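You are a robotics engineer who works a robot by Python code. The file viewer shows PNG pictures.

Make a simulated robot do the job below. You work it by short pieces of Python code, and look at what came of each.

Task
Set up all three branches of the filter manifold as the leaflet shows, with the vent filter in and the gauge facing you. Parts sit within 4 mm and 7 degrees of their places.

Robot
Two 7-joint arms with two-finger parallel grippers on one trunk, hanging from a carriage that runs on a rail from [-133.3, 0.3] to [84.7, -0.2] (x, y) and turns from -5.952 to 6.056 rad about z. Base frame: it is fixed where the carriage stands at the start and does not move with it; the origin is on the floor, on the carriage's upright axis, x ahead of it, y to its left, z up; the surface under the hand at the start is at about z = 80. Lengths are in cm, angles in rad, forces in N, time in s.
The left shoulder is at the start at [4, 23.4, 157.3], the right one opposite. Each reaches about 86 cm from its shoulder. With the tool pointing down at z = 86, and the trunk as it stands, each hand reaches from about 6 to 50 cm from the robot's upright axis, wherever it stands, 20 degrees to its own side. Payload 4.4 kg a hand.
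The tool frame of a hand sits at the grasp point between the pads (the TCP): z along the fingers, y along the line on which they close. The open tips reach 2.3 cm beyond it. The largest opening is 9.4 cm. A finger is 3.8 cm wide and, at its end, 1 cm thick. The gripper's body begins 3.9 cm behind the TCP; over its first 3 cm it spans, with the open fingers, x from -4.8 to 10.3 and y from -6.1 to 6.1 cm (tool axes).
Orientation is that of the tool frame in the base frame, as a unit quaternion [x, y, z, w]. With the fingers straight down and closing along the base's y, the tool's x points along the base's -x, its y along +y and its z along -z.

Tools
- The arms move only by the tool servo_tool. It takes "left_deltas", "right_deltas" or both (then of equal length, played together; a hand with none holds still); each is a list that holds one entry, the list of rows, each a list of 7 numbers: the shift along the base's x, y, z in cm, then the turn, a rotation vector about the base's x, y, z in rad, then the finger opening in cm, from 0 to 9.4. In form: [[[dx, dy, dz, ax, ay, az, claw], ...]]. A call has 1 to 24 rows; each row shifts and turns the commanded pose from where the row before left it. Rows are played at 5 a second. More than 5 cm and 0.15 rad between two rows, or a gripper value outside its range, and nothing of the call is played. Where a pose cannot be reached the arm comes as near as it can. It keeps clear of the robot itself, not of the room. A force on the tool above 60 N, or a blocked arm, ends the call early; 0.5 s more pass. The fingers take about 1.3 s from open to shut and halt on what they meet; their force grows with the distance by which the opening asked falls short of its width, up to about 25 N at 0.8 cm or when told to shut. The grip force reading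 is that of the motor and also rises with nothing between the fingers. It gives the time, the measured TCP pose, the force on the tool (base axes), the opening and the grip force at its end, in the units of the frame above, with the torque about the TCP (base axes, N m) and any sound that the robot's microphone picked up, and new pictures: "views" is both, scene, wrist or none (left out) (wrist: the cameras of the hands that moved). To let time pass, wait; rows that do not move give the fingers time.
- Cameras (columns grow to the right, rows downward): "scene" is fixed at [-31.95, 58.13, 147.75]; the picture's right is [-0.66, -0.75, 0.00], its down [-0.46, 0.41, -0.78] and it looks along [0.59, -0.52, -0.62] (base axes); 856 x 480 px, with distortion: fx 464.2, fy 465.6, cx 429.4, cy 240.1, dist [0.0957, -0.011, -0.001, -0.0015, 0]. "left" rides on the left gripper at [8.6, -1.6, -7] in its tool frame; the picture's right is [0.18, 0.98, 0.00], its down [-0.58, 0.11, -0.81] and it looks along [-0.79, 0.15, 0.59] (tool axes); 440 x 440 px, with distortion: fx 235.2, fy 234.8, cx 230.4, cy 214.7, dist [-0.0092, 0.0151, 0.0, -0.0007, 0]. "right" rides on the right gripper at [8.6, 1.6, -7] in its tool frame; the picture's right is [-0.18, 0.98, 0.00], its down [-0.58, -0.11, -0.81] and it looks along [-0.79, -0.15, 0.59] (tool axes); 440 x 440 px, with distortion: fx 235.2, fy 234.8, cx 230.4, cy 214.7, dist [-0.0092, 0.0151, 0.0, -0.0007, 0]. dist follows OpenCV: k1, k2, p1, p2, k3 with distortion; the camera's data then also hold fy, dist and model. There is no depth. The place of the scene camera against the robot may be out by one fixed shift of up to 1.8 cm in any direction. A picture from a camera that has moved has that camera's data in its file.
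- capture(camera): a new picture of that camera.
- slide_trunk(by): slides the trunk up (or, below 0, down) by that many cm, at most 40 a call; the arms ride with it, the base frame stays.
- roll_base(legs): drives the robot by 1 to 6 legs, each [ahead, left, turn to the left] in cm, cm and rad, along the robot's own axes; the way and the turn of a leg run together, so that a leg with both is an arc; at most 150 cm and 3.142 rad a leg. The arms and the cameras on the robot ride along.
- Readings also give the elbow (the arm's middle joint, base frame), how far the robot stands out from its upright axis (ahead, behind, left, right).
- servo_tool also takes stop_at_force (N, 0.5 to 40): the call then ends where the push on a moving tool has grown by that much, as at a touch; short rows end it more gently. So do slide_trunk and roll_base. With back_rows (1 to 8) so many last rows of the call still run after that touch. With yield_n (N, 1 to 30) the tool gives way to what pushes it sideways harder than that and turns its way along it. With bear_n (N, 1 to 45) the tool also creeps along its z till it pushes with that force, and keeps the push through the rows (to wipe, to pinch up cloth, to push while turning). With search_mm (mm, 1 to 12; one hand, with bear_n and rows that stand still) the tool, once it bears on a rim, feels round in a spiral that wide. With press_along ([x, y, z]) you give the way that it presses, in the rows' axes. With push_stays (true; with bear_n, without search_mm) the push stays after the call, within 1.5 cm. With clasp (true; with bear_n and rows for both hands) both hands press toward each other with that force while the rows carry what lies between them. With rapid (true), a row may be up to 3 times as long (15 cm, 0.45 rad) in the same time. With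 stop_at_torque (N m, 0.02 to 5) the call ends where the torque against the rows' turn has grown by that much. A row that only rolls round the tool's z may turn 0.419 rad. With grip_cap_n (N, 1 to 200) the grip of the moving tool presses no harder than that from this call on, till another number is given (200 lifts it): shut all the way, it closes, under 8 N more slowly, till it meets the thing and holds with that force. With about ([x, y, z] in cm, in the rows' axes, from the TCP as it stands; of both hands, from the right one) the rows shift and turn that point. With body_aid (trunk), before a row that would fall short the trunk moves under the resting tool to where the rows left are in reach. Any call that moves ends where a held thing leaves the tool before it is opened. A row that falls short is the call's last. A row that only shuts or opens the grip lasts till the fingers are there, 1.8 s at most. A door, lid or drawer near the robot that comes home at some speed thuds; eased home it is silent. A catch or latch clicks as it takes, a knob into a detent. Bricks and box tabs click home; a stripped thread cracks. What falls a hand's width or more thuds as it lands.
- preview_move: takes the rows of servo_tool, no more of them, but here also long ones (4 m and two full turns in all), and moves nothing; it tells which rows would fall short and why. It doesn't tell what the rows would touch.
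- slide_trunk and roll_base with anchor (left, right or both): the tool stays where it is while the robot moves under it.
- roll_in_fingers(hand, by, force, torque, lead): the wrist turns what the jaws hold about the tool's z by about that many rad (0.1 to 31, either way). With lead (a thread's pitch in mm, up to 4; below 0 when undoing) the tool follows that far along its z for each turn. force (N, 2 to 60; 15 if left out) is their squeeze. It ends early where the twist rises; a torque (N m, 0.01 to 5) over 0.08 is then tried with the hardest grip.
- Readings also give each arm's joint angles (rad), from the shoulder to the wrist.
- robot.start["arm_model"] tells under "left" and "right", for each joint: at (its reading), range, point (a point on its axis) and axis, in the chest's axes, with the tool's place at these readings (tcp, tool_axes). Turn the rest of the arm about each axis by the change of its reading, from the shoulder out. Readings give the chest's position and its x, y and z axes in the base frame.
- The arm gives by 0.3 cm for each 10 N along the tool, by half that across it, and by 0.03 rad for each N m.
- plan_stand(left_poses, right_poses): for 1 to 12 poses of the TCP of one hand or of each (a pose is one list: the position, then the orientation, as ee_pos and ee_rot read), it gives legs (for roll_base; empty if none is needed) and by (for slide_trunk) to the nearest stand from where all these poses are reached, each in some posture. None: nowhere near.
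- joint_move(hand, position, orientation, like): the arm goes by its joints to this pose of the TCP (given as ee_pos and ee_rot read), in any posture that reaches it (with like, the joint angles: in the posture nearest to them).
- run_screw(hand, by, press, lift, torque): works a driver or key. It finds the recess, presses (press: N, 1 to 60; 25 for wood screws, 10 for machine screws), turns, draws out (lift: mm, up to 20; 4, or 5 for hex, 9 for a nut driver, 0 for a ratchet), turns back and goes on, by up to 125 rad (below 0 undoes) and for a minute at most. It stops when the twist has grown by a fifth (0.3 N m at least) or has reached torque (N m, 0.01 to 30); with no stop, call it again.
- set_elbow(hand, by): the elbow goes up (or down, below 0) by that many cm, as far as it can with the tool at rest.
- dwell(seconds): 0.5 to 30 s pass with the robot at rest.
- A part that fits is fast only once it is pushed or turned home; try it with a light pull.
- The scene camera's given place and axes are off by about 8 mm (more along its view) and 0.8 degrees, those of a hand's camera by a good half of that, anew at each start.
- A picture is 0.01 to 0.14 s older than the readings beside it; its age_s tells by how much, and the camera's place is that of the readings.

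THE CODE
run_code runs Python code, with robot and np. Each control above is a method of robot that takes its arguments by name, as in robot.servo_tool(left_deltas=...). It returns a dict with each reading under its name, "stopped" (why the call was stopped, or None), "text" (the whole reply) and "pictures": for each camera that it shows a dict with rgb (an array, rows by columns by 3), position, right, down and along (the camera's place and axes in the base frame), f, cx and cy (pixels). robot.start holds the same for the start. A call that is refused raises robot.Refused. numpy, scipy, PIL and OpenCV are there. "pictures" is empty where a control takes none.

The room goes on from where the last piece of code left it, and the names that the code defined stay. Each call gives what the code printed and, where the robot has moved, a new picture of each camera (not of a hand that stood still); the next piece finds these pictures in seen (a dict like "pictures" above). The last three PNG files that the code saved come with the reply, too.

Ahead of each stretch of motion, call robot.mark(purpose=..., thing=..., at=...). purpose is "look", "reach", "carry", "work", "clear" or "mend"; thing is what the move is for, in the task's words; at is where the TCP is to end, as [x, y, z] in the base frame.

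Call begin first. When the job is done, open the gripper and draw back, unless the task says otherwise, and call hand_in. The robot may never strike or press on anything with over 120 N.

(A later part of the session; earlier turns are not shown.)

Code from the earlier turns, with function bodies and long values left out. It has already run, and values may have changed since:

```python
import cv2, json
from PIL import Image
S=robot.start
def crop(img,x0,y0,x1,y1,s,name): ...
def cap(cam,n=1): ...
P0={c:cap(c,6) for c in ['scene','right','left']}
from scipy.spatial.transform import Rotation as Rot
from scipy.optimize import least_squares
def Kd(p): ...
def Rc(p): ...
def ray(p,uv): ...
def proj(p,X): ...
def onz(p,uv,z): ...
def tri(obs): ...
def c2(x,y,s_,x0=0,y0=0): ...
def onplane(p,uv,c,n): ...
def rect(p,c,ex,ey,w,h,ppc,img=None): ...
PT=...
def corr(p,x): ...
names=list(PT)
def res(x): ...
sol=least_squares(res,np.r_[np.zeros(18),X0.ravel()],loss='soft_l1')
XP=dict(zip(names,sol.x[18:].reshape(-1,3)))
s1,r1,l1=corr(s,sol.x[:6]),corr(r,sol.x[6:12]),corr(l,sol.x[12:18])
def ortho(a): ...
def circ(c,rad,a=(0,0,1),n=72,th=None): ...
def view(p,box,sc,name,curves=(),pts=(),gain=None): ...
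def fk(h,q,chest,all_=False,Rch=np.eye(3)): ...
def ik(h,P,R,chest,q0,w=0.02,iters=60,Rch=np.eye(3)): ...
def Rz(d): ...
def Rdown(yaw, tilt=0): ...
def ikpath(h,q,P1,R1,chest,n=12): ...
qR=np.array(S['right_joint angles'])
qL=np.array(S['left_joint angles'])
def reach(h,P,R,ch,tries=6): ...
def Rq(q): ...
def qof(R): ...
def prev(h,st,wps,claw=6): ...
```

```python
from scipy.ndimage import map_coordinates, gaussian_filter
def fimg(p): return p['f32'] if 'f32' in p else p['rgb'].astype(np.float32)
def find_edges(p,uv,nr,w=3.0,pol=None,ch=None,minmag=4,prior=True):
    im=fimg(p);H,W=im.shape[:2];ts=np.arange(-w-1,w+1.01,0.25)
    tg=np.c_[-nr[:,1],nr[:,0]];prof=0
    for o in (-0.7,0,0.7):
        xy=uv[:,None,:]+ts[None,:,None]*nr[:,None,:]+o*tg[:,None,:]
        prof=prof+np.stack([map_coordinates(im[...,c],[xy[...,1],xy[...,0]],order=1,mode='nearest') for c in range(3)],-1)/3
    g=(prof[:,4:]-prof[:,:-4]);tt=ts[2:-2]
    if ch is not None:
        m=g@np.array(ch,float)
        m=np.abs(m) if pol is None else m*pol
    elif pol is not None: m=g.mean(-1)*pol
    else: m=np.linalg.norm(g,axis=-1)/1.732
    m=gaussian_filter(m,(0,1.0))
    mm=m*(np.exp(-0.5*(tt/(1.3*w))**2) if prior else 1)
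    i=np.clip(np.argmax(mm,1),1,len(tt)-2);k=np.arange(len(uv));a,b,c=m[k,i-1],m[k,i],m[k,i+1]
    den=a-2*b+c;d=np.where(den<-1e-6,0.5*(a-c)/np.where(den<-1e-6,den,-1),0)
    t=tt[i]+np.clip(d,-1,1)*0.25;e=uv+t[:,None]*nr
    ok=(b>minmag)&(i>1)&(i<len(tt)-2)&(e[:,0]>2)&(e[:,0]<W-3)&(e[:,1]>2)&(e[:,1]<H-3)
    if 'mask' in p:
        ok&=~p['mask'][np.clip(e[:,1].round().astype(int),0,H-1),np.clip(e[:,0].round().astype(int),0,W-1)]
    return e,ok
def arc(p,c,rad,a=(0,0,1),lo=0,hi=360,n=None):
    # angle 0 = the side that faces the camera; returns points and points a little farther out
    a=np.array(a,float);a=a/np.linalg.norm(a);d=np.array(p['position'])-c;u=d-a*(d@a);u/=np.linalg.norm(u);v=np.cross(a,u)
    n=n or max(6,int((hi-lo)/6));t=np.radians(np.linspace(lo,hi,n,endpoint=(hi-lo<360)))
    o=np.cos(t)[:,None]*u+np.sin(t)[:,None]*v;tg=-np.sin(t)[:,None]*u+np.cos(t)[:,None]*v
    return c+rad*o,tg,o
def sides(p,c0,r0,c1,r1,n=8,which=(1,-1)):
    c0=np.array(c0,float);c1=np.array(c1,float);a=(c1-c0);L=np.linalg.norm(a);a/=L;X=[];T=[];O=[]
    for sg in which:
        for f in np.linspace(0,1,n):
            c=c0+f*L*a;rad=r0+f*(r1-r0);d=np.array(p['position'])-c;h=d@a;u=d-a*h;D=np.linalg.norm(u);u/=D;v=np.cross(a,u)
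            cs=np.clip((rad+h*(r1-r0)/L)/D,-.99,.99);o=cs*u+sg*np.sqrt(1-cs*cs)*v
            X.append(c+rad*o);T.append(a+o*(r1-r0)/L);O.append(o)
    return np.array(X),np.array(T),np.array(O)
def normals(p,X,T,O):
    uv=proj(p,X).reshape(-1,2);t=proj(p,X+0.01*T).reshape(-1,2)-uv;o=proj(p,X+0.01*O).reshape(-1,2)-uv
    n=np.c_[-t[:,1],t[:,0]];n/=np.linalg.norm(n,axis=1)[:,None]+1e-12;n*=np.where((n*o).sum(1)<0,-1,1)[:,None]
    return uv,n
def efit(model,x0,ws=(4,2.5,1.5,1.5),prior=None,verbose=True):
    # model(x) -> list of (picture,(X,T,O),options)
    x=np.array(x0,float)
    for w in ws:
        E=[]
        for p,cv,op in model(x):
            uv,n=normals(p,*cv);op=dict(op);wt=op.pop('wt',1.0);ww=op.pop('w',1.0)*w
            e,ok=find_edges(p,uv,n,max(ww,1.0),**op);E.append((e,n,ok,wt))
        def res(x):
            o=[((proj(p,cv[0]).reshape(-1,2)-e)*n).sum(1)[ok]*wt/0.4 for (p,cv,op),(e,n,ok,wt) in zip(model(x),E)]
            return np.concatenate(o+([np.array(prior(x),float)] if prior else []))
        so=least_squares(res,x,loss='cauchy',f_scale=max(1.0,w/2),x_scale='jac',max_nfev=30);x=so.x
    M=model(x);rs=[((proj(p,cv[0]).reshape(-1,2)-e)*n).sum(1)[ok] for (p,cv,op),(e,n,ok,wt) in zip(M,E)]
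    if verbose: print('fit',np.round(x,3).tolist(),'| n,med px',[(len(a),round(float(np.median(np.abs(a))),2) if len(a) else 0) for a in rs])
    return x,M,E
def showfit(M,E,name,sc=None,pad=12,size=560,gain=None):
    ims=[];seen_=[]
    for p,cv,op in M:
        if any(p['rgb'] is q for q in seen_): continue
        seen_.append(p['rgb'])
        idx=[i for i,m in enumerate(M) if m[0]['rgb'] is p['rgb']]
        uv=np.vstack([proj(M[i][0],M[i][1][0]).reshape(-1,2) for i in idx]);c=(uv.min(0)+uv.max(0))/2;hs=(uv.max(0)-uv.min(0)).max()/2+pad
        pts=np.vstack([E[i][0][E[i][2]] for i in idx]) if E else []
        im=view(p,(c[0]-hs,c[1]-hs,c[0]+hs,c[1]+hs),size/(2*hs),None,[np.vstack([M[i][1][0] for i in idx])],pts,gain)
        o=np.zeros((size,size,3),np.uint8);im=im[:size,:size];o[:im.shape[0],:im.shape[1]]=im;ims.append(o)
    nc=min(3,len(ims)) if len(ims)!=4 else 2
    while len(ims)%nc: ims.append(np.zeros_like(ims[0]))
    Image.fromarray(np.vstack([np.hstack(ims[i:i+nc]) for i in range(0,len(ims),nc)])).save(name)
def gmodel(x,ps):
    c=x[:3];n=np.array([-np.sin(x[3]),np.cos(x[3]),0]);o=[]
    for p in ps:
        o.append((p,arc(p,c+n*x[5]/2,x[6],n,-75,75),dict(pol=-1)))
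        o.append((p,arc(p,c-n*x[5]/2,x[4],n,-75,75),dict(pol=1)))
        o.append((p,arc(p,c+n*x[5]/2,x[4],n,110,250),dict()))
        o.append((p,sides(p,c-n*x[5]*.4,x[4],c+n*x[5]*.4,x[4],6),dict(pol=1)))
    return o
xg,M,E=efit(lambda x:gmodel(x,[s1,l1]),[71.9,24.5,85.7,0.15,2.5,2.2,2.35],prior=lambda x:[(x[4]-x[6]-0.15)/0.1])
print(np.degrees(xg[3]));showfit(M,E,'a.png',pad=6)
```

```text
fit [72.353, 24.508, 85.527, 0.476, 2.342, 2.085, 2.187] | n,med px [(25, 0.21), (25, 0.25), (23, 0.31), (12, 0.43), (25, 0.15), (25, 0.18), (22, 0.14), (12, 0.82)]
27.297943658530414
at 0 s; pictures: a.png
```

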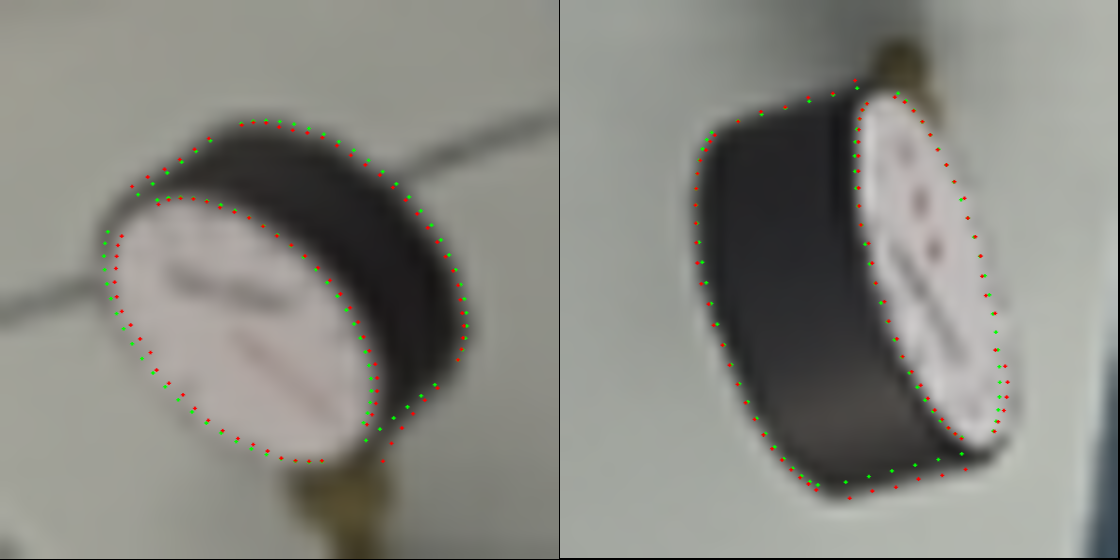

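```python
ST=dict(S);CLAW={'left':9.4,'right':9.4};LOG=[]
def upd(r,show=True):
    for k,v in r.items():
        if k!='pictures': ST[k]=v
    if show: print(r['text'])
    return r
def brief(r,hs):
    o='t %.1f stopped=%s'%(r['t'],r['stopped'])
    for h in hs: o+='\n %s pos %s F %s T %s w %s gf %s q %s el %s'%(h,r[h+'_ee_pos'],r[h+'_contact_force'],r[h+'_wrist_torque'],r[h+'_width'],r[h+'_gripper_force'],np.round(r[h+'_joint angles'],2).tolist(),np.round(r[h+'_elbow']).tolist())
    known={'stopped','text','t','pictures','trunk travel left (down, up)','robot x, y, heading','stands out','chest position','chest axes'}
    for k,v in r.items():
        if k not in known and not k.startswith(('left_','right_')): o+='\n %s: %s'%(k,v)
        elif k.startswith(('left_','right_')) and k.split('_',1)[1] not in ('ee_pos','ee_rot','contact_force','wrist_torque','width','gripper_force','joint angles','elbow'): o+='\n %s: %s'%(k,v)
    print(o,'chest',r['chest position'])
def pose(h): return np.array(ST[h+'_ee_pos'],float),Rq(ST[h+'_ee_rot'])
def dense(h,wps,vmax,wmax,rnd):
    p,R=pose(h);Ps=[p];Rs=[R];idx=[0]
    for P,Rr in wps:
        P=np.array(P,float);Rr=Rs[-1] if Rr is None else Rr;p,R=Ps[-1],Rs[-1];rv=Rot.from_matrix(Rr@R.T).as_rotvec()
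        n=max(2,int(np.ceil(20*max(np.linalg.norm(P-p)/vmax,np.linalg.norm(rv)/wmax))))
        for f in np.linspace(0,1,n+1)[1:]: Ps.append(p+f*(P-p));Rs.append(Rot.from_rotvec(f*rv).as_matrix()@R)
        idx.append(len(Ps)-1)
    Ps=np.array(Ps);Q=Rot.from_matrix(np.array(Rs)).as_quat()
    for i in range(1,len(Q)):
        if Q[i]@Q[i-1]<0: Q[i]*=-1
    A=np.c_[Ps,Q];B=A.copy()
    for i in range(len(A)):
        k=min(int(rnd*20),i,len(A)-1-i);B[i]=A[i-k:i+k+1].mean(0)
    return B,idx
def rows_for(h,wps,claw=None,vmax=4.2,wmax=0.125,rnd=1.0,n=None,claw_at=0.0,ease=True):
    B,idx=dense(h,wps,vmax,wmax,rnd);L=(len(B)-1)/20
    n=n or max(1,int(np.ceil(L+(1.5 if ease and L>1 else 0))))
    v=np.minimum(1,np.minimum(np.arange(n)+.8,n-np.arange(n)-.3)/2.0) if ease else np.ones(n)
    u=np.r_[0,np.cumsum(v)]/v.sum()*(len(B)-1)
    C=np.stack([np.interp(u,np.arange(len(B)),B[:,k]) for k in range(7)],1);Rs=Rot.from_quat(C[:,3:]);rows=[]
    for i in range(n):
        c=CLAW[h] if claw is None or i<claw_at*n else claw
        rows.append([float(x) for x in np.r_[C[i+1,:3]-C[i,:3],(Rs[i+1]*Rs[i].inv()).as_rotvec(),c]])
    return rows
def play(rows,show=True,**kw):
    hs=list(rows);n=len(rows[hs[0]]);k=int(np.ceil(n/24));cuts=np.linspace(0,n,k+1).round().astype(int)
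    for a,b in zip(cuts[:-1],cuts[1:]):
        r=robot.servo_tool(**{h+'_deltas':[rows[h][a:b]] for h in hs},**kw);upd(r,False)
        for h in hs: CLAW[h]=rows[h][b-1][6]
        LOG.append({k_:v for k_,v in r.items() if k_!='pictures'})
        if r['stopped']: break
    if show: brief(r,hs)
    return r
def go(h,wps,claw=None,vmax=4.2,wmax=0.125,rnd=1.0,n=None,claw_at=0.0,ease=True,tail=0,**kw):
    rows=rows_for(h,wps,claw,vmax,wmax,rnd,n,claw_at,ease);rows+=[[0,0,0,0,0,0,rows[-1][6]]]*tail
    return play({h:rows},**kw)
def rows2(A,B):
    # A, B: (hand,wps,options)
    n=max(len(rows_for(h,w,**o)) for h,w,o in (A,B))
    return {h:rows_for(h,w,n=n,**o) for h,w,o in (A,B)}
def pv(rows):
    n=len(list(rows.values())[0])
    if n>24:
        out={}
        for h,rw in rows.items():
            m=[]
            for i in range(0,n,2):
                a=np.array(rw[i:i+2]);R=Rot.identity()
                for x in a: R=Rot.from_rotvec(x[3:6])*R
                m.append([float(v) for v in np.r_[a[:,:3].sum(0),R.as_rotvec(),a[-1,6]]])
            out[h]=m
        rows=out
    t=robot.preview_move(**{h+'_deltas':[v] for h,v in rows.items()})['text'];print('preview:',t);return 'every row is in reach' in t
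def mark(purpose,thing,at): robot.mark(purpose=purpose,thing=thing,at=[round(float(v),1) for v in at])
PICS={}
def snap(name,cam,n=4):
    p=cap(cam,n);p['cam']=cam
    if cam!='scene':
        p['tcp'],p['Rt']=pose(cam);p['width']=ST[cam+'_width']
    PICS[name]=p;return p
for c in P0:
    p=P0[c];p['cam']=c
    if c!='scene': p['tcp'],p['Rt']=pose(c);p['width']=9.38
    PICS['0'+c[0]]=p
Rv=Rdown(-75,12);Pv=np.array([76.1,-14.1,81.85])-Rv[:,2]*11.5+Rv[:,0]*0.8
Rg=Rdown(27);Pg=np.array([72.35,24.5,95.5])
mark('reach','vent filter and gauge',Pv)
r_=upd(robot.roll_base(legs=[[25,0,0]]),False);brief(r_,['left','right'])
r_=upd(robot.slide_trunk(by=-9),False);brief(r_,['left','right'])
rw=rows2(('right',[(Pv,Rv)],dict(claw=5.2)),('left',[(Pg,Rg)],dict(claw=5.0)))
print(Pv,len(rw['left']))
if pv(rw):
    play(rw);snap('v1','right');snap('g1','left');snap('s1','scene')
```

```text
t 2.0 stopped=None
 left pos [78.3, 28.61, 113.51] F [0.5, 0.4, 0.4] T [0.05, 0.02, 0.02] w 9.38 gf 0.0 q [0.56, 0.54, -0.65, 1.42, 0.73, -1.62, 0.45] el [48.0, 41.0, 130.0]
 right pos [79.37, -14.3, 112.07] F [-0.2, -1.0, 0.3] T [-0.01, 0.02, -0.01] w 9.38 gf 0.1 q [0.62, 0.28, -0.75, 1.32, 0.59, -1.64, 0.6] el [52.0, -32.0, 129.0] chest [24.27, 0.06, 157.26]
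t 3.7 stopped=None
 left pos [78.35, 28.67, 104.43] F [-1.2, -0.3, -0.5] T [-0.02, 0.01, -0.02] w 9.38 gf 0.1 q [0.56, 0.54, -0.64, 1.42, 0.73, -1.62, 0.45] el [48.0, 41.0, 122.0]
 right pos [79.42, -14.42, 103.27] F [0.3, 0.2, 0.2] T [-0.02, 0.0, 0.01] w 9.38 gf 0.0 q [0.62, 0.28, -0.75, 1.32, 0.59, -1.64, 0.61] el [51.0, -32.0, 120.0] chest [24.46, -0.05, 148.34]
[ 76.52 -15.65  93.27] 13
preview: every row is in reach
t 7.0 stopped=None
 right pos [76.48, -15.53, 93.16] F [-0.4, -0.2, 0.0] T [0.01, 0.01, 0.02] w 5.16 gf 0.0 q [0.41, 0.12, -0.36, 1.12, 0.46, -1.47, 1.56] el [46.0, -27.0, 115.0]
 left pos [72.08, 24.59, 95.51] F [-0.3, -0.4, -1.6] T [-0.03, -0.01, 0.0] w 5.02 gf 0.1 q [0.34, 0.43, -0.59, 1.43, 0.54, -1.51, 0.93] el [42.0, 37.0, 116.0]
 left joints allow a turn about the tool's z of: [4.363, -2.793]
 right joints allow a turn about the tool's z of: [1.745, -4.887] chest [24.44, -0.05, 148.34]
at 7 s; pictures: scene, right, left
```

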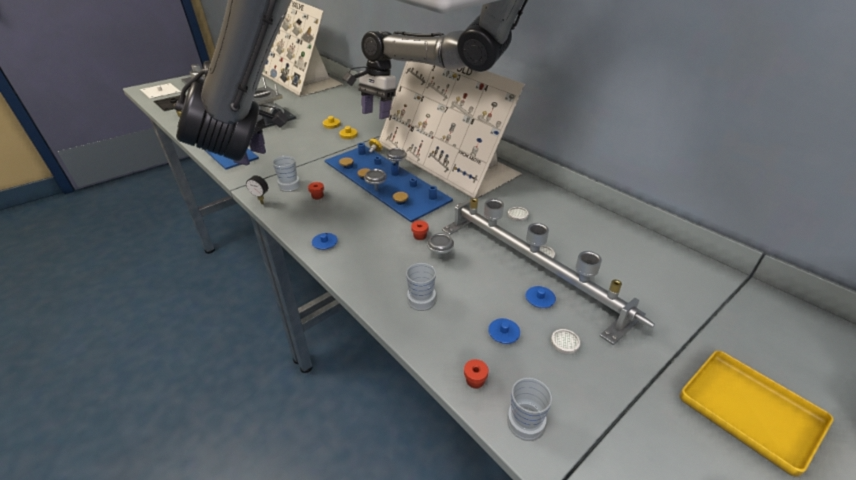

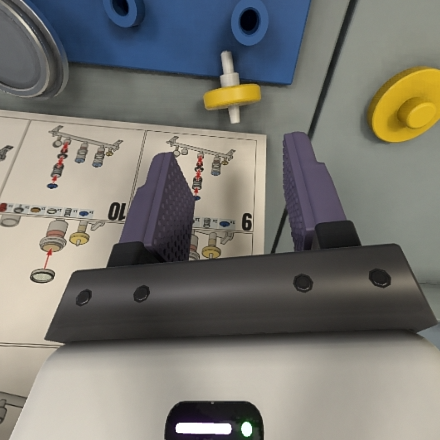

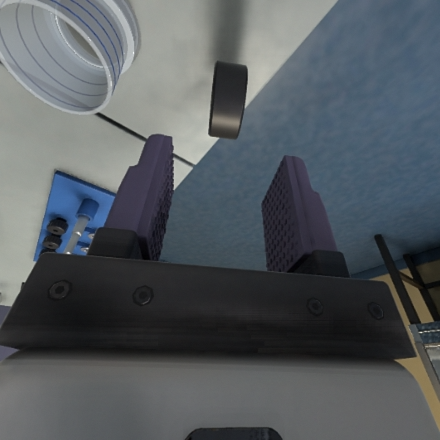

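```python
def mount(p):
    return p['Rt'].T@(np.array(p['position'])-p['tcp']), p['Rt'].T@Rc(p)
for k in ['0r','v1','0l','g1']:
    t,M=mount(PICS[k]);print(k,np.round(t,3).tolist(),np.round(np.degrees(Rot.from_matrix(M).as_rotvec()),3).tolist())
for h in ['left','right']:
    ax=np.array(ST['chest axes']).T
    P,R=fk(h,ST[h+'_joint angles'],np.array(ST['chest position']),Rch=ax);print(h,P,pose(h)[0],np.degrees(Rot.from_matrix(R@pose(h)[1].T).as_rotvec()))
print(ST['text'])
view(PICS['v1'],(0,0,300,300),4,'a.png')
view(PICS['s1'],(335,20,435,170),8,'b.png')
Image.fromarray(rect(PICS['v1'],np.array([68,-21.5,87.9]),np.array([-1.,0,0]),np.array([0,0.52,-0.855]),26,18,50)).save('c.png')
```

```text
0r [8.64, 1.66, -6.82] [-38.772, -46.801, 92.345]
v1 [8.442, 1.56, -6.951] [-38.958, -46.679, 92.31]
0l [8.544, -1.53, -7.033] [-44.794, -37.118, 73.069]
g1 [8.539, -1.655, -7.11] [-44.448, -37.054, 73.266]
left [72.14 24.56 95.63] [72.08 24.59 95.51] [-0.02  0.09 -0.03]
right [ 76.47 -15.62  93.29] [ 76.48 -15.53  93.16] [-0.1  -0.07  0.04]
t: 7.0
left_ee_pos: [72.08, 24.59, 95.51]
left_ee_rot: [-0.234, 0.972, 0.0, 0.0]
left_contact_force: [-0.3, -0.4, -1.6]
left_wrist_torque: [-0.03, -0.01, 0.0]
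left_width: 5.02
left_gripper_force: 0.1
left_joint angles: [0.342, 0.428, -0.59, 1.431, 0.539, -1.513, 0.929]
left_elbow: [42.35, 37.4, 116.1]
right_ee_pos: [76.48, -15.53, 93.16]
right_ee_rot: [0.605, 0.789, 0.066, -0.084]
right_contact_force: [-0.4, -0.2, 0.0]
right_wrist_torque: [0.01, 0.01, 0.02]
right_width: 5.16
right_gripper_force: 0.0
right_joint angles: [0.412, 0.117, -0.358, 1.115, 0.457, -1.471, 1.555]
right_elbow: [45.95, -26.68, 115.09]
left joints allow a turn about the tool's z of: [4.363, -2.793]
right joints allow a turn about the tool's z of: [1.745, -4.887]
trunk travel left (down, up): [-62.0, 15.0]
robot x, y, heading: [24.67, -0.15, 0.005]
stands out: [57.8, 9.4, 45.6, 33.7]
chest position: [24.44, -0.05, 148.34]
chest axes: [[1.0, 0.003, 0.0], [-0.003, 1.0, 0.0], [0.0, 0.0, 1.0]]
at 7 s; pictures: a.png, b.png, c.png
```

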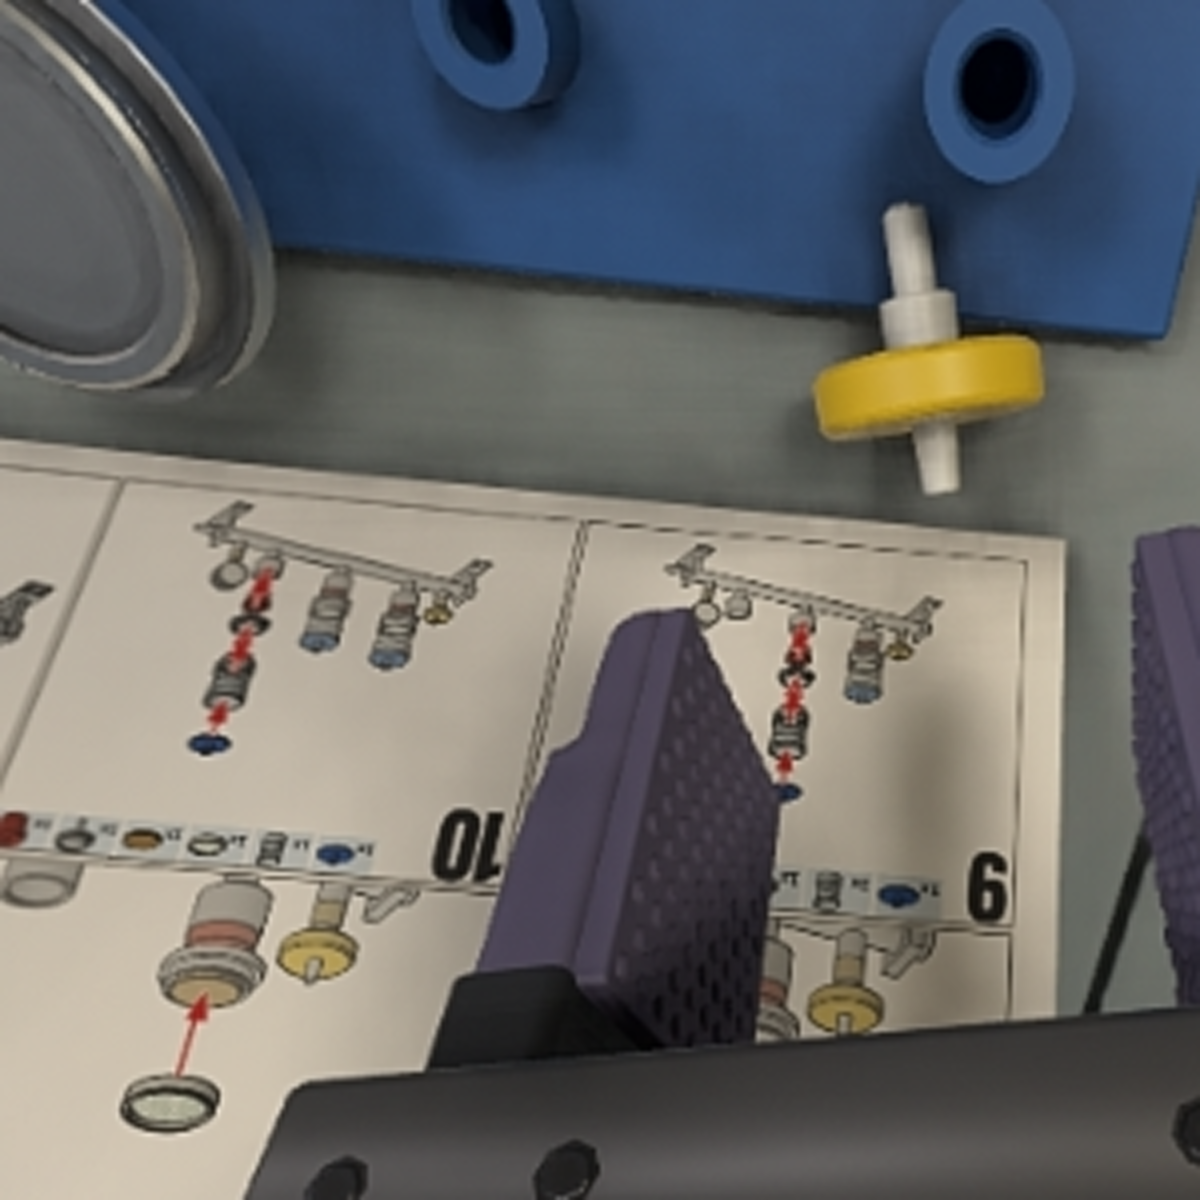

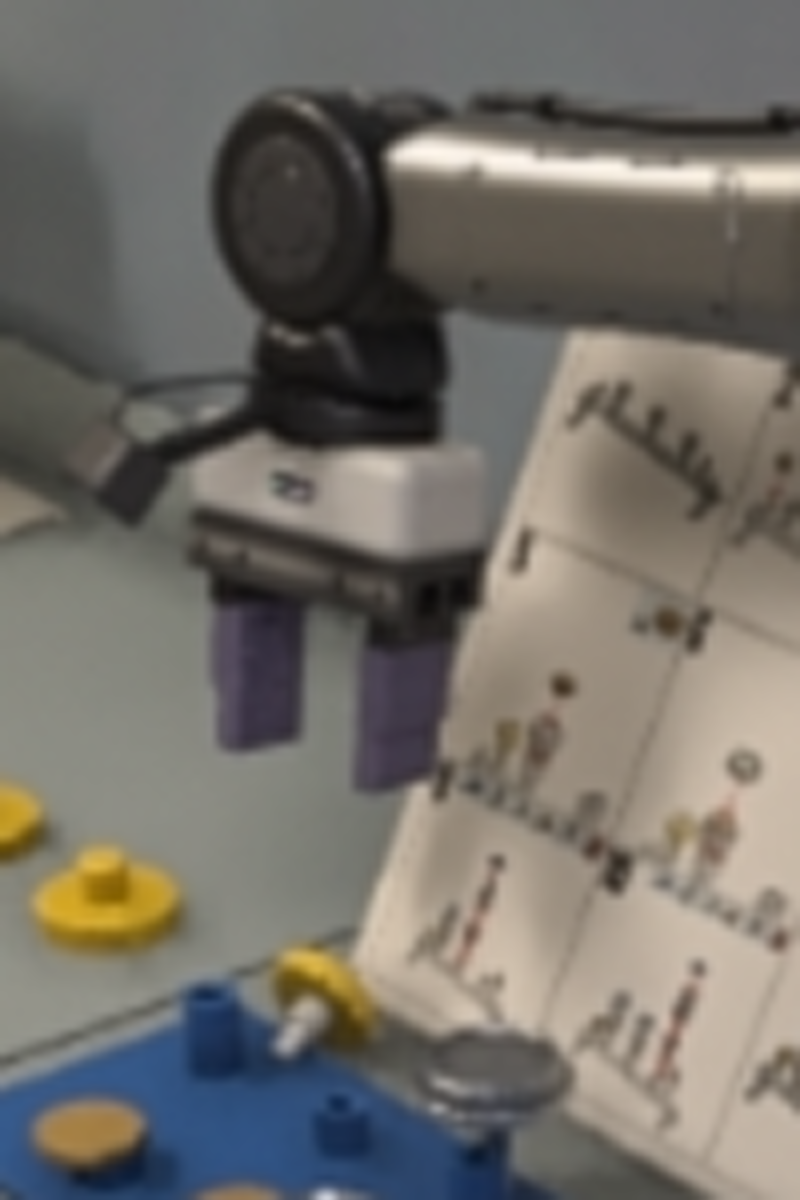

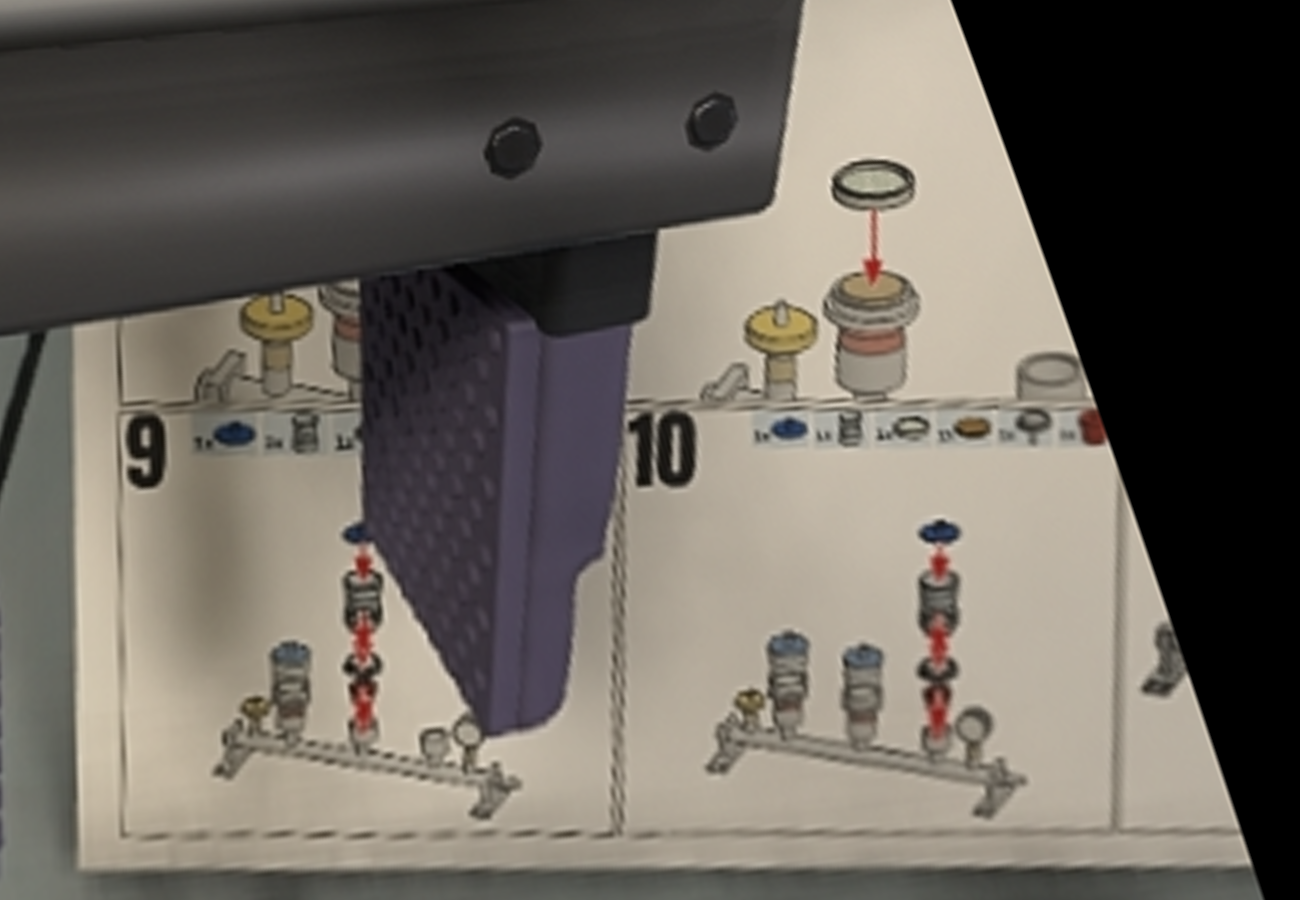

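```python
OBS={}   # (pic,landmark) -> dict(uv,sig,rho,rad)
LM={};RAD={};LPRI={}
CAL={'scene':sol.x[:6].copy(),'right':np.zeros(6),'left':np.zeros(6)};PN={}
def C(name):
    p=PICS[name];x=CAL[p['cam']]+PN.get(name,0);return corr(p,x)
def addpt(pic,lm,uv,sig=0.5,X=None):
    OBS[(pic,lm)]=dict(uv=np.array(uv,float),sig=sig)
    if X is not None and lm not in LM: LM[lm]=np.array(X,float)
def addcirc(pic,lm,c,rad,radname,sig=0.2,rsig=0.006):
    p=C(pic);OBS[(pic,lm)]=dict(uv=proj(p,c),sig=sig,rho=np.linalg.norm(c-p['position'])/rad,rad=radname,rsig=rsig)
    LM.setdefault(lm,np.array(c));RAD.setdefault(radname,rad)
def fproj(Xc,K,d):
    x=Xc[:,0]/Xc[:,2];y=Xc[:,1]/Xc[:,2];r2=x*x+y*y;f=1+d[0]*r2+d[1]*r2*r2+d[4]*r2**3
    return np.c_[K[0,0]*(x*f+2*d[2]*x*y+d[3]*(r2+2*x*x))+K[0,2],K[1,1]*(y*f+d[2]*(r2+2*y*y)+2*d[3]*x*y)+K[1,2]]
def proj(p,X):
    K,d=Kd(p);X=np.array(X,float).reshape(-1,3);uv=fproj((X-np.array(p['position']))@Rc(p),K,d)
    return uv[0] if len(uv)==1 else uv
EXTRA=[]
PSIG=[0.05,0.001]
def BA(verbose=True):
    cnt={}
    for (pc,lm) in OBS: cnt[lm]=cnt.get(lm,0)+1
    pics=sorted({k[0] for k in OBS});lms=sorted(cnt);rads=sorted({o['rad'] for o in OBS.values() if 'rad' in o})
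    wp=[p for p in pics if PICS[p]['cam']!='scene'];cams=['scene','right','left']
    x0=np.r_[np.concatenate([CAL[c] for c in cams]),np.concatenate([PN.get(p,np.zeros(6)) for p in wp]),np.concatenate([LM[l] for l in lms]),[RAD[r] for r in rads]]
    o1=18;o2=o1+6*len(wp);o3=o2+3*len(lms);li={l:i for i,l in enumerate(lms)};ri={r:i for i,r in enumerate(rads)}
    G=[]
    for p in pics:
        ks=[k for k in OBS if k[0]==p];P=PICS[p]
        G.append((p,ks,Rc(P),np.array(P['position']),Kd(P),cams.index(P['cam']),wp.index(p) if p in wp else -1,np.array([li[k[1]] for k in ks]),np.array([OBS[k]['uv'] for k in ks]),np.array([OBS[k]['sig'] for k in ks]),
          np.array([i for i,k in enumerate(ks) if 'rad' in OBS[k]],int),np.array([ri[OBS[k]['rad']] for k in ks if 'rad' in OBS[k]],int),np.array([OBS[k]['rho'] for k in ks if 'rad' in OBS[k]]),np.array([OBS[k]['rsig'] for k in ks if 'rad' in OBS[k]])))
    def res(x,detail=False):
        X=x[o2:o3].reshape(-1,3);Rr=x[o3:];o=[];det=[]
        for p,ks,R,t,(K,d),ci,wi,idx,uv,sg,ii,rj,rho,rs in G:
            c=x[6*ci:6*ci+6]+(x[o1+6*wi:o1+6*wi+6] if wi>=0 else 0)
            Xc=((X[idx]-t)@R-c[:3])@cv2.Rodrigues(c[3:].copy())[0];e=fproj(Xc,K,d)-uv;o.append((e/sg[:,None]).ravel())
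            er=np.linalg.norm(Xc[ii],axis=1)/Rr[rj]/rho-1 if len(ii) else np.zeros(0);o.append(er/rs if len(ii) else er)
            if detail:
                for j,k in enumerate(ks): det.append((k,e[j],sg[j],er[list(ii).index(j)] if j in ii else 0))
        if detail: return det
        o=np.concatenate(o);o=np.sign(o)*np.sqrt(8*(np.sqrt(1+o*o/4)-1))
        pr=[x[:3]/1.0,x[3:6]/0.009,x[6:9]/0.28,x[9:12]/0.005,x[12:15]/0.28,x[15:18]/0.005,(x[o1:o2].reshape(-1,6)/np.repeat(PSIG,3)).ravel(),(x[o2:]-x0[o2:])/5]
        L={l:X[i] for l,i in li.items()};RR={r:Rr[i] for r,i in ri.items()};ex=[]
        for f in EXTRA:
            try: ex+=list(np.atleast_1d(f(L,RR)))
            except KeyError: pass
        return np.concatenate([o]+pr+[np.array(ex)])
    so=least_squares(res,x0,x_scale='jac',max_nfev=25);x=so.x
    for i,c in enumerate(cams): CAL[c]=x[6*i:6*i+6].copy()
    for i,p in enumerate(wp): PN[p]=x[o1+6*i:o1+6*i+6].copy()
    for l,i in li.items(): LM[l]=x[o2+3*i:o2+3*i+3].copy()
    for r_,i in ri.items(): RAD[r_]=x[o3+i]
    cov=np.linalg.inv(so.jac.T@so.jac);sd=np.sqrt(np.diag(cov));u=np.array([1,1,1,57.3,57.3,57.3])
    global LSD;LSD={l:sd[o2+3*i:o2+3*i+3] for l,i in li.items()}
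    if verbose:
        print('chi2/n %.2f'%(2*so.cost/max(1,len(so.fun)-len(x))))
        for i,c in enumerate(cams): print(c,CAL[c]*u,'+-',sd[6*i:6*i+6]*u)
        print({k:round(float(v),3) for k,v in RAD.items()})
        for k,e,sg,er in res(x,True):
            if np.abs(e).max()>3.5*sg or abs(er)>0.025: print('  big',k,e,round(er,3))
def cfit(pic,c0,rad,lo=0,hi=360,a=(0,0,1),ws=(4,2,1.2),fixz=False,arcs=None,**op):
    p=C(pic) if isinstance(pic,str) else pic;c0=np.array(c0,float);arcs=arcs or [(lo,hi,op)]
    if fixz:
        x,M,E=efit(lambda x:[(p,arc(p,np.r_[x[:2],c0[2]],x[2],a,l_,h_),o_) for l_,h_,o_ in arcs],[c0[0],c0[1],rad],ws,verbose=False);c=np.r_[x[:2],c0[2]];rad=x[2]
    else:
        c,M,E=efit(lambda x:[(p,arc(p,x,rad,a,l_,h_),o_) for l_,h_,o_ in arcs],c0,ws,verbose=False)
    rs=np.concatenate([((proj(p,m[1][0]).reshape(-1,2)-e)*n).sum(1)[ok] for m,(e,n,ok,wt) in zip(M,E)])
    print(pic if isinstance(pic,str) else '',np.round(c,2),'r %.3f n %d med %.2f'%(rad,len(rs),np.median(np.abs(rs))))
    return c,rad,M,E
def tile(MEs,name,size=330,nc=4,pad=8,gain=None):
    ims=[]
    for M,E in MEs:
        p=M[0][0];uv=np.vstack([proj(p,m[1][0]).reshape(-1,2) for m in M]);c=(uv.min(0)+uv.max(0))/2;hs=(uv.max(0)-uv.min(0)).max()/2+pad
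        im=view(p,(c[0]-hs,c[1]-hs,c[0]+hs,c[1]+hs),size/(2*hs),None,[np.vstack([m[1][0] for m in M])],np.vstack([e[0][e[2]] for e in E]),gain)
        o=np.zeros((size,size,3),np.uint8);im=im[:size,:size];o[:im.shape[0],:im.shape[1]]=im;ims.append(o)
    nc=min(nc,len(ims))
    while len(ims)%nc: ims.append(np.zeros_like(ims[0]))
    Image.fromarray(np.vstack([np.hstack(ims[i:i+nc]) for i in range(0,len(ims),nc)])).save(name)
for n in names:
    for k,uv in PT[n].items():
        if n in('fritA','fritB','stop1','gface'): continue
        addpt('0'+k,n,uv,0.7,XP[n])
EXTRA.append(lambda L,R:(L['seam'][2]-80)/0.3)
EXTRA.append(lambda L,R:(L['fritA'][2]-L['fritB'][2])/0.01)
ME=[]
for pic,lm,c0,rad,rn,arcs in [('0r','fritA',XP['fritA'],1.95,'frit',[(60,300,{})]),('0l','fritA',XP['fritA'],1.95,'frit',[(60,300,{})]),('0s','fritA',XP['fritA'],1.95,'frit',[(60,300,{})]),
    ('0r','fritB',XP['fritB'],1.95,'frit',[(60,300,{})]),('0l','fritB',XP['fritB'],1.95,'frit',[(60,300,{})]),
    ('0l','stop1',XP['stop1'],2.05,'stop',[(0,360,{})]),('0s','stop1',XP['stop1'],2.05,'stop',[(0,360,{})]),('0r','stop1',XP['stop1'],2.05,'stop',[(0,360,{})]),
    ('0r','post1',XP['post1'],1.0,'post',[(0,360,{})]),('v1','post1',onz(C('v1'),c2(998,85,4),83.85),1.0,'post',[(0,360,{})]),
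    ('0r','post2',XP['post2'],0.95,'post2',[(0,360,{})]),('v1','post2',onz(C('v1'),c2(482,10,4),82.63),0.95,'post2',[(0,360,{})])]:
    c,rad,M,E=cfit(pic,c0,rad,arcs=arcs,fixz=True,ws=(3,1.5,1.2));ME.append((M,E));addcirc(pic,lm,c,rad,rn,0.3,0.02)
tile(ME,'a.png')
addpt('v1','lcorner',c2(1066,539,4),0.7);addpt('v1','n10',c2(466,846,4),0.7);addpt('v1','mem',c2(171,1104,4),0.7)
BA()
for k in ['post1','post2','fritA','stop1','lcorner','n10','mem','n3']: print(k,LM[k],LSD[k])
```

```text
0r [72.95 -1.55 82.48] r 1.896 n 40 med 0.10
0l [73.32 -1.88 82.48] r 1.910 n 40 med 0.11
0s [73.35 -1.71 82.48] r 1.928 n 40 med 0.05
0r [64.41 -1.84 82.48] r 1.902 n 40 med 0.08
0l [64.45 -2.2  82.48] r 2.099 n 14 med 0.08
0l [66.25 12.16 83.28] r 2.004 n 59 med 0.11
0s [66.13 12.25 83.28] r 1.960 n 60 med 0.10
0r [65.97 12.23 83.28] r 1.944 n 34 med 0.24
0r [76.31 -9.39 83.85] r 0.564 n 60 med 0.03
v1 [76.76 -9.27 83.85] r 1.091 n 47 med 0.06
0r [68.39 -9.31 82.63] r 0.465 n 60 med 0.07
v1 [68.8  -9.25 82.63] r 0.997 n 33 med 0.10
chi2/n 1.89
scene [-0.44 -0.46 -0.19 -0.41 -0.4   0.43] +- [0.59 0.64 0.58 0.27 0.26 0.25]
right [-0.17  0.18 -0.11 -0.31  0.1   0.19] +- [0.15 0.2  0.17 0.22 0.2  0.2 ]
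left [-0.06 -0.08  0.29 -0.04  0.11 -0.23] +- [0.22 0.21 0.21 0.23 0.21 0.21]
{'frit': 1.928, 'stop': 1.969, 'post': 1.064, 'post2': 0.975}
  big ('0l', 'fritB') [0.02 0.22] 0.077
  big ('0r', 'post1') [ 0.13 -0.03] -0.467
  big ('0r', 'post2') [-0.18  0.05] -0.521
post1 [76.67 -9.43 84.09] [0.12 0.13 0.28]
post2 [68.71 -9.4  82.82] [0.12 0.13 0.26]
fritA [73.35 -1.55 82.75] [0.17 0.14 0.25]
stop1 [66.32 12.31 83.48] [0.17 0.17 0.25]
lcorner [ 79.36 -17.34  81.02] [0.14 0.14 0.34]
n10 [ 67.53 -21.69  88.12] [0.12 0.12 0.25]
mem [ 63.46 -24.31  92.71] [0.12 0.11 0.24]
n3 [ 57.9  -30.59 103.22] [0.34 0.48 0.48]
at 7 s; pictures: a.png
```

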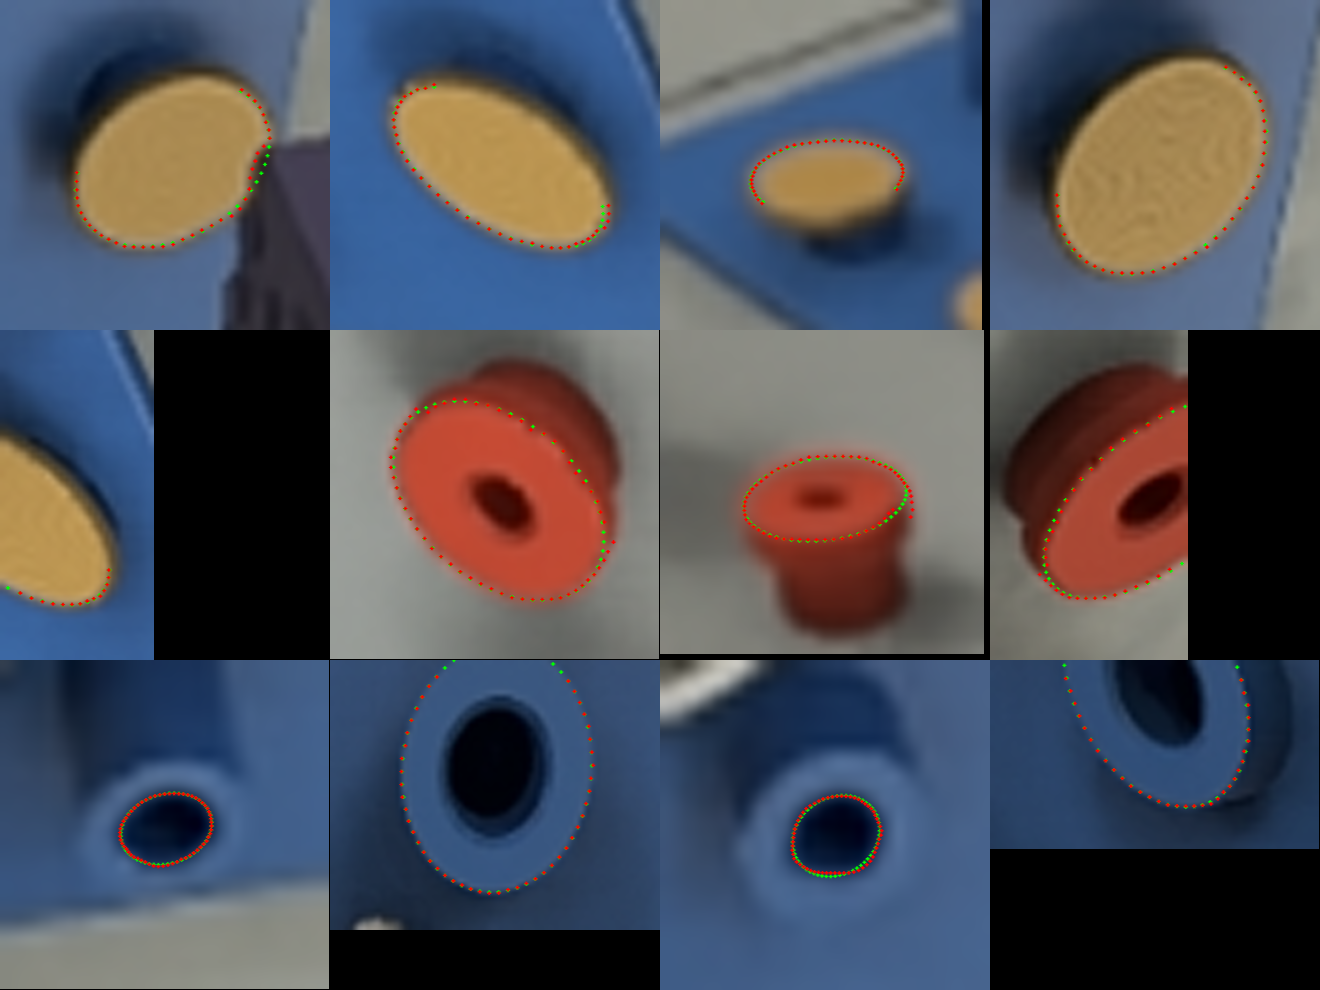

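```python
for k in [('0l','fritB'),('0r','post1'),('0r','post2')]:
    for f in ('rad','rho','rsig'): OBS[k].pop(f)
NOM={}
def nominal(h):
    ms=[mount(p) for p in PICS.values() if p['cam']==h]
    return np.mean([m[0] for m in ms],0),Rot.from_matrix([m[1] for m in ms]).mean().as_matrix()
NOM['left']=(np.array([8.57,-1.6,-7.0]),nominal('left')[1]);NOM['right']=(np.array([8.57,1.6,-7.0]),nominal('right')[1])
def Ct(name,x=None):
    # the picture as a camera in the tool frame
    p=dict(PICS[name]);t,M=NOM[p['cam']];p['position']=t;p['right'],p['down'],p['along']=M.T
    return corr(p,CAL[p['cam']] if x is None else x)
def seg(a,b,n=20): return np.linspace(a,b,n)
def pads(w):
    return [np.vstack([seg([1.9,y,2.3],[-1.9,y,2.3]),seg([1.9,y,2.3],[1.9,y,-2.3]),seg([-1.9,y,2.3],[-1.9,y,-2.3])]) for y in (w/2,-w/2)]
a=view(Ct('v1',np.zeros(6)),(90,110,380,320),4.5,None,pads(5.16));b=view(Ct('g1',np.zeros(6)),(80,110,370,330),4.5,None,pads(5.02))
Image.fromarray(a).save('a.png');Image.fromarray(b).save('b.png')
view(Ct('0r',np.zeros(6)),(50,110,420,320),3.6,'c.png',pads(9.38));
```

```text
at 7 s; pictures: a.png, b.png, c.png
```

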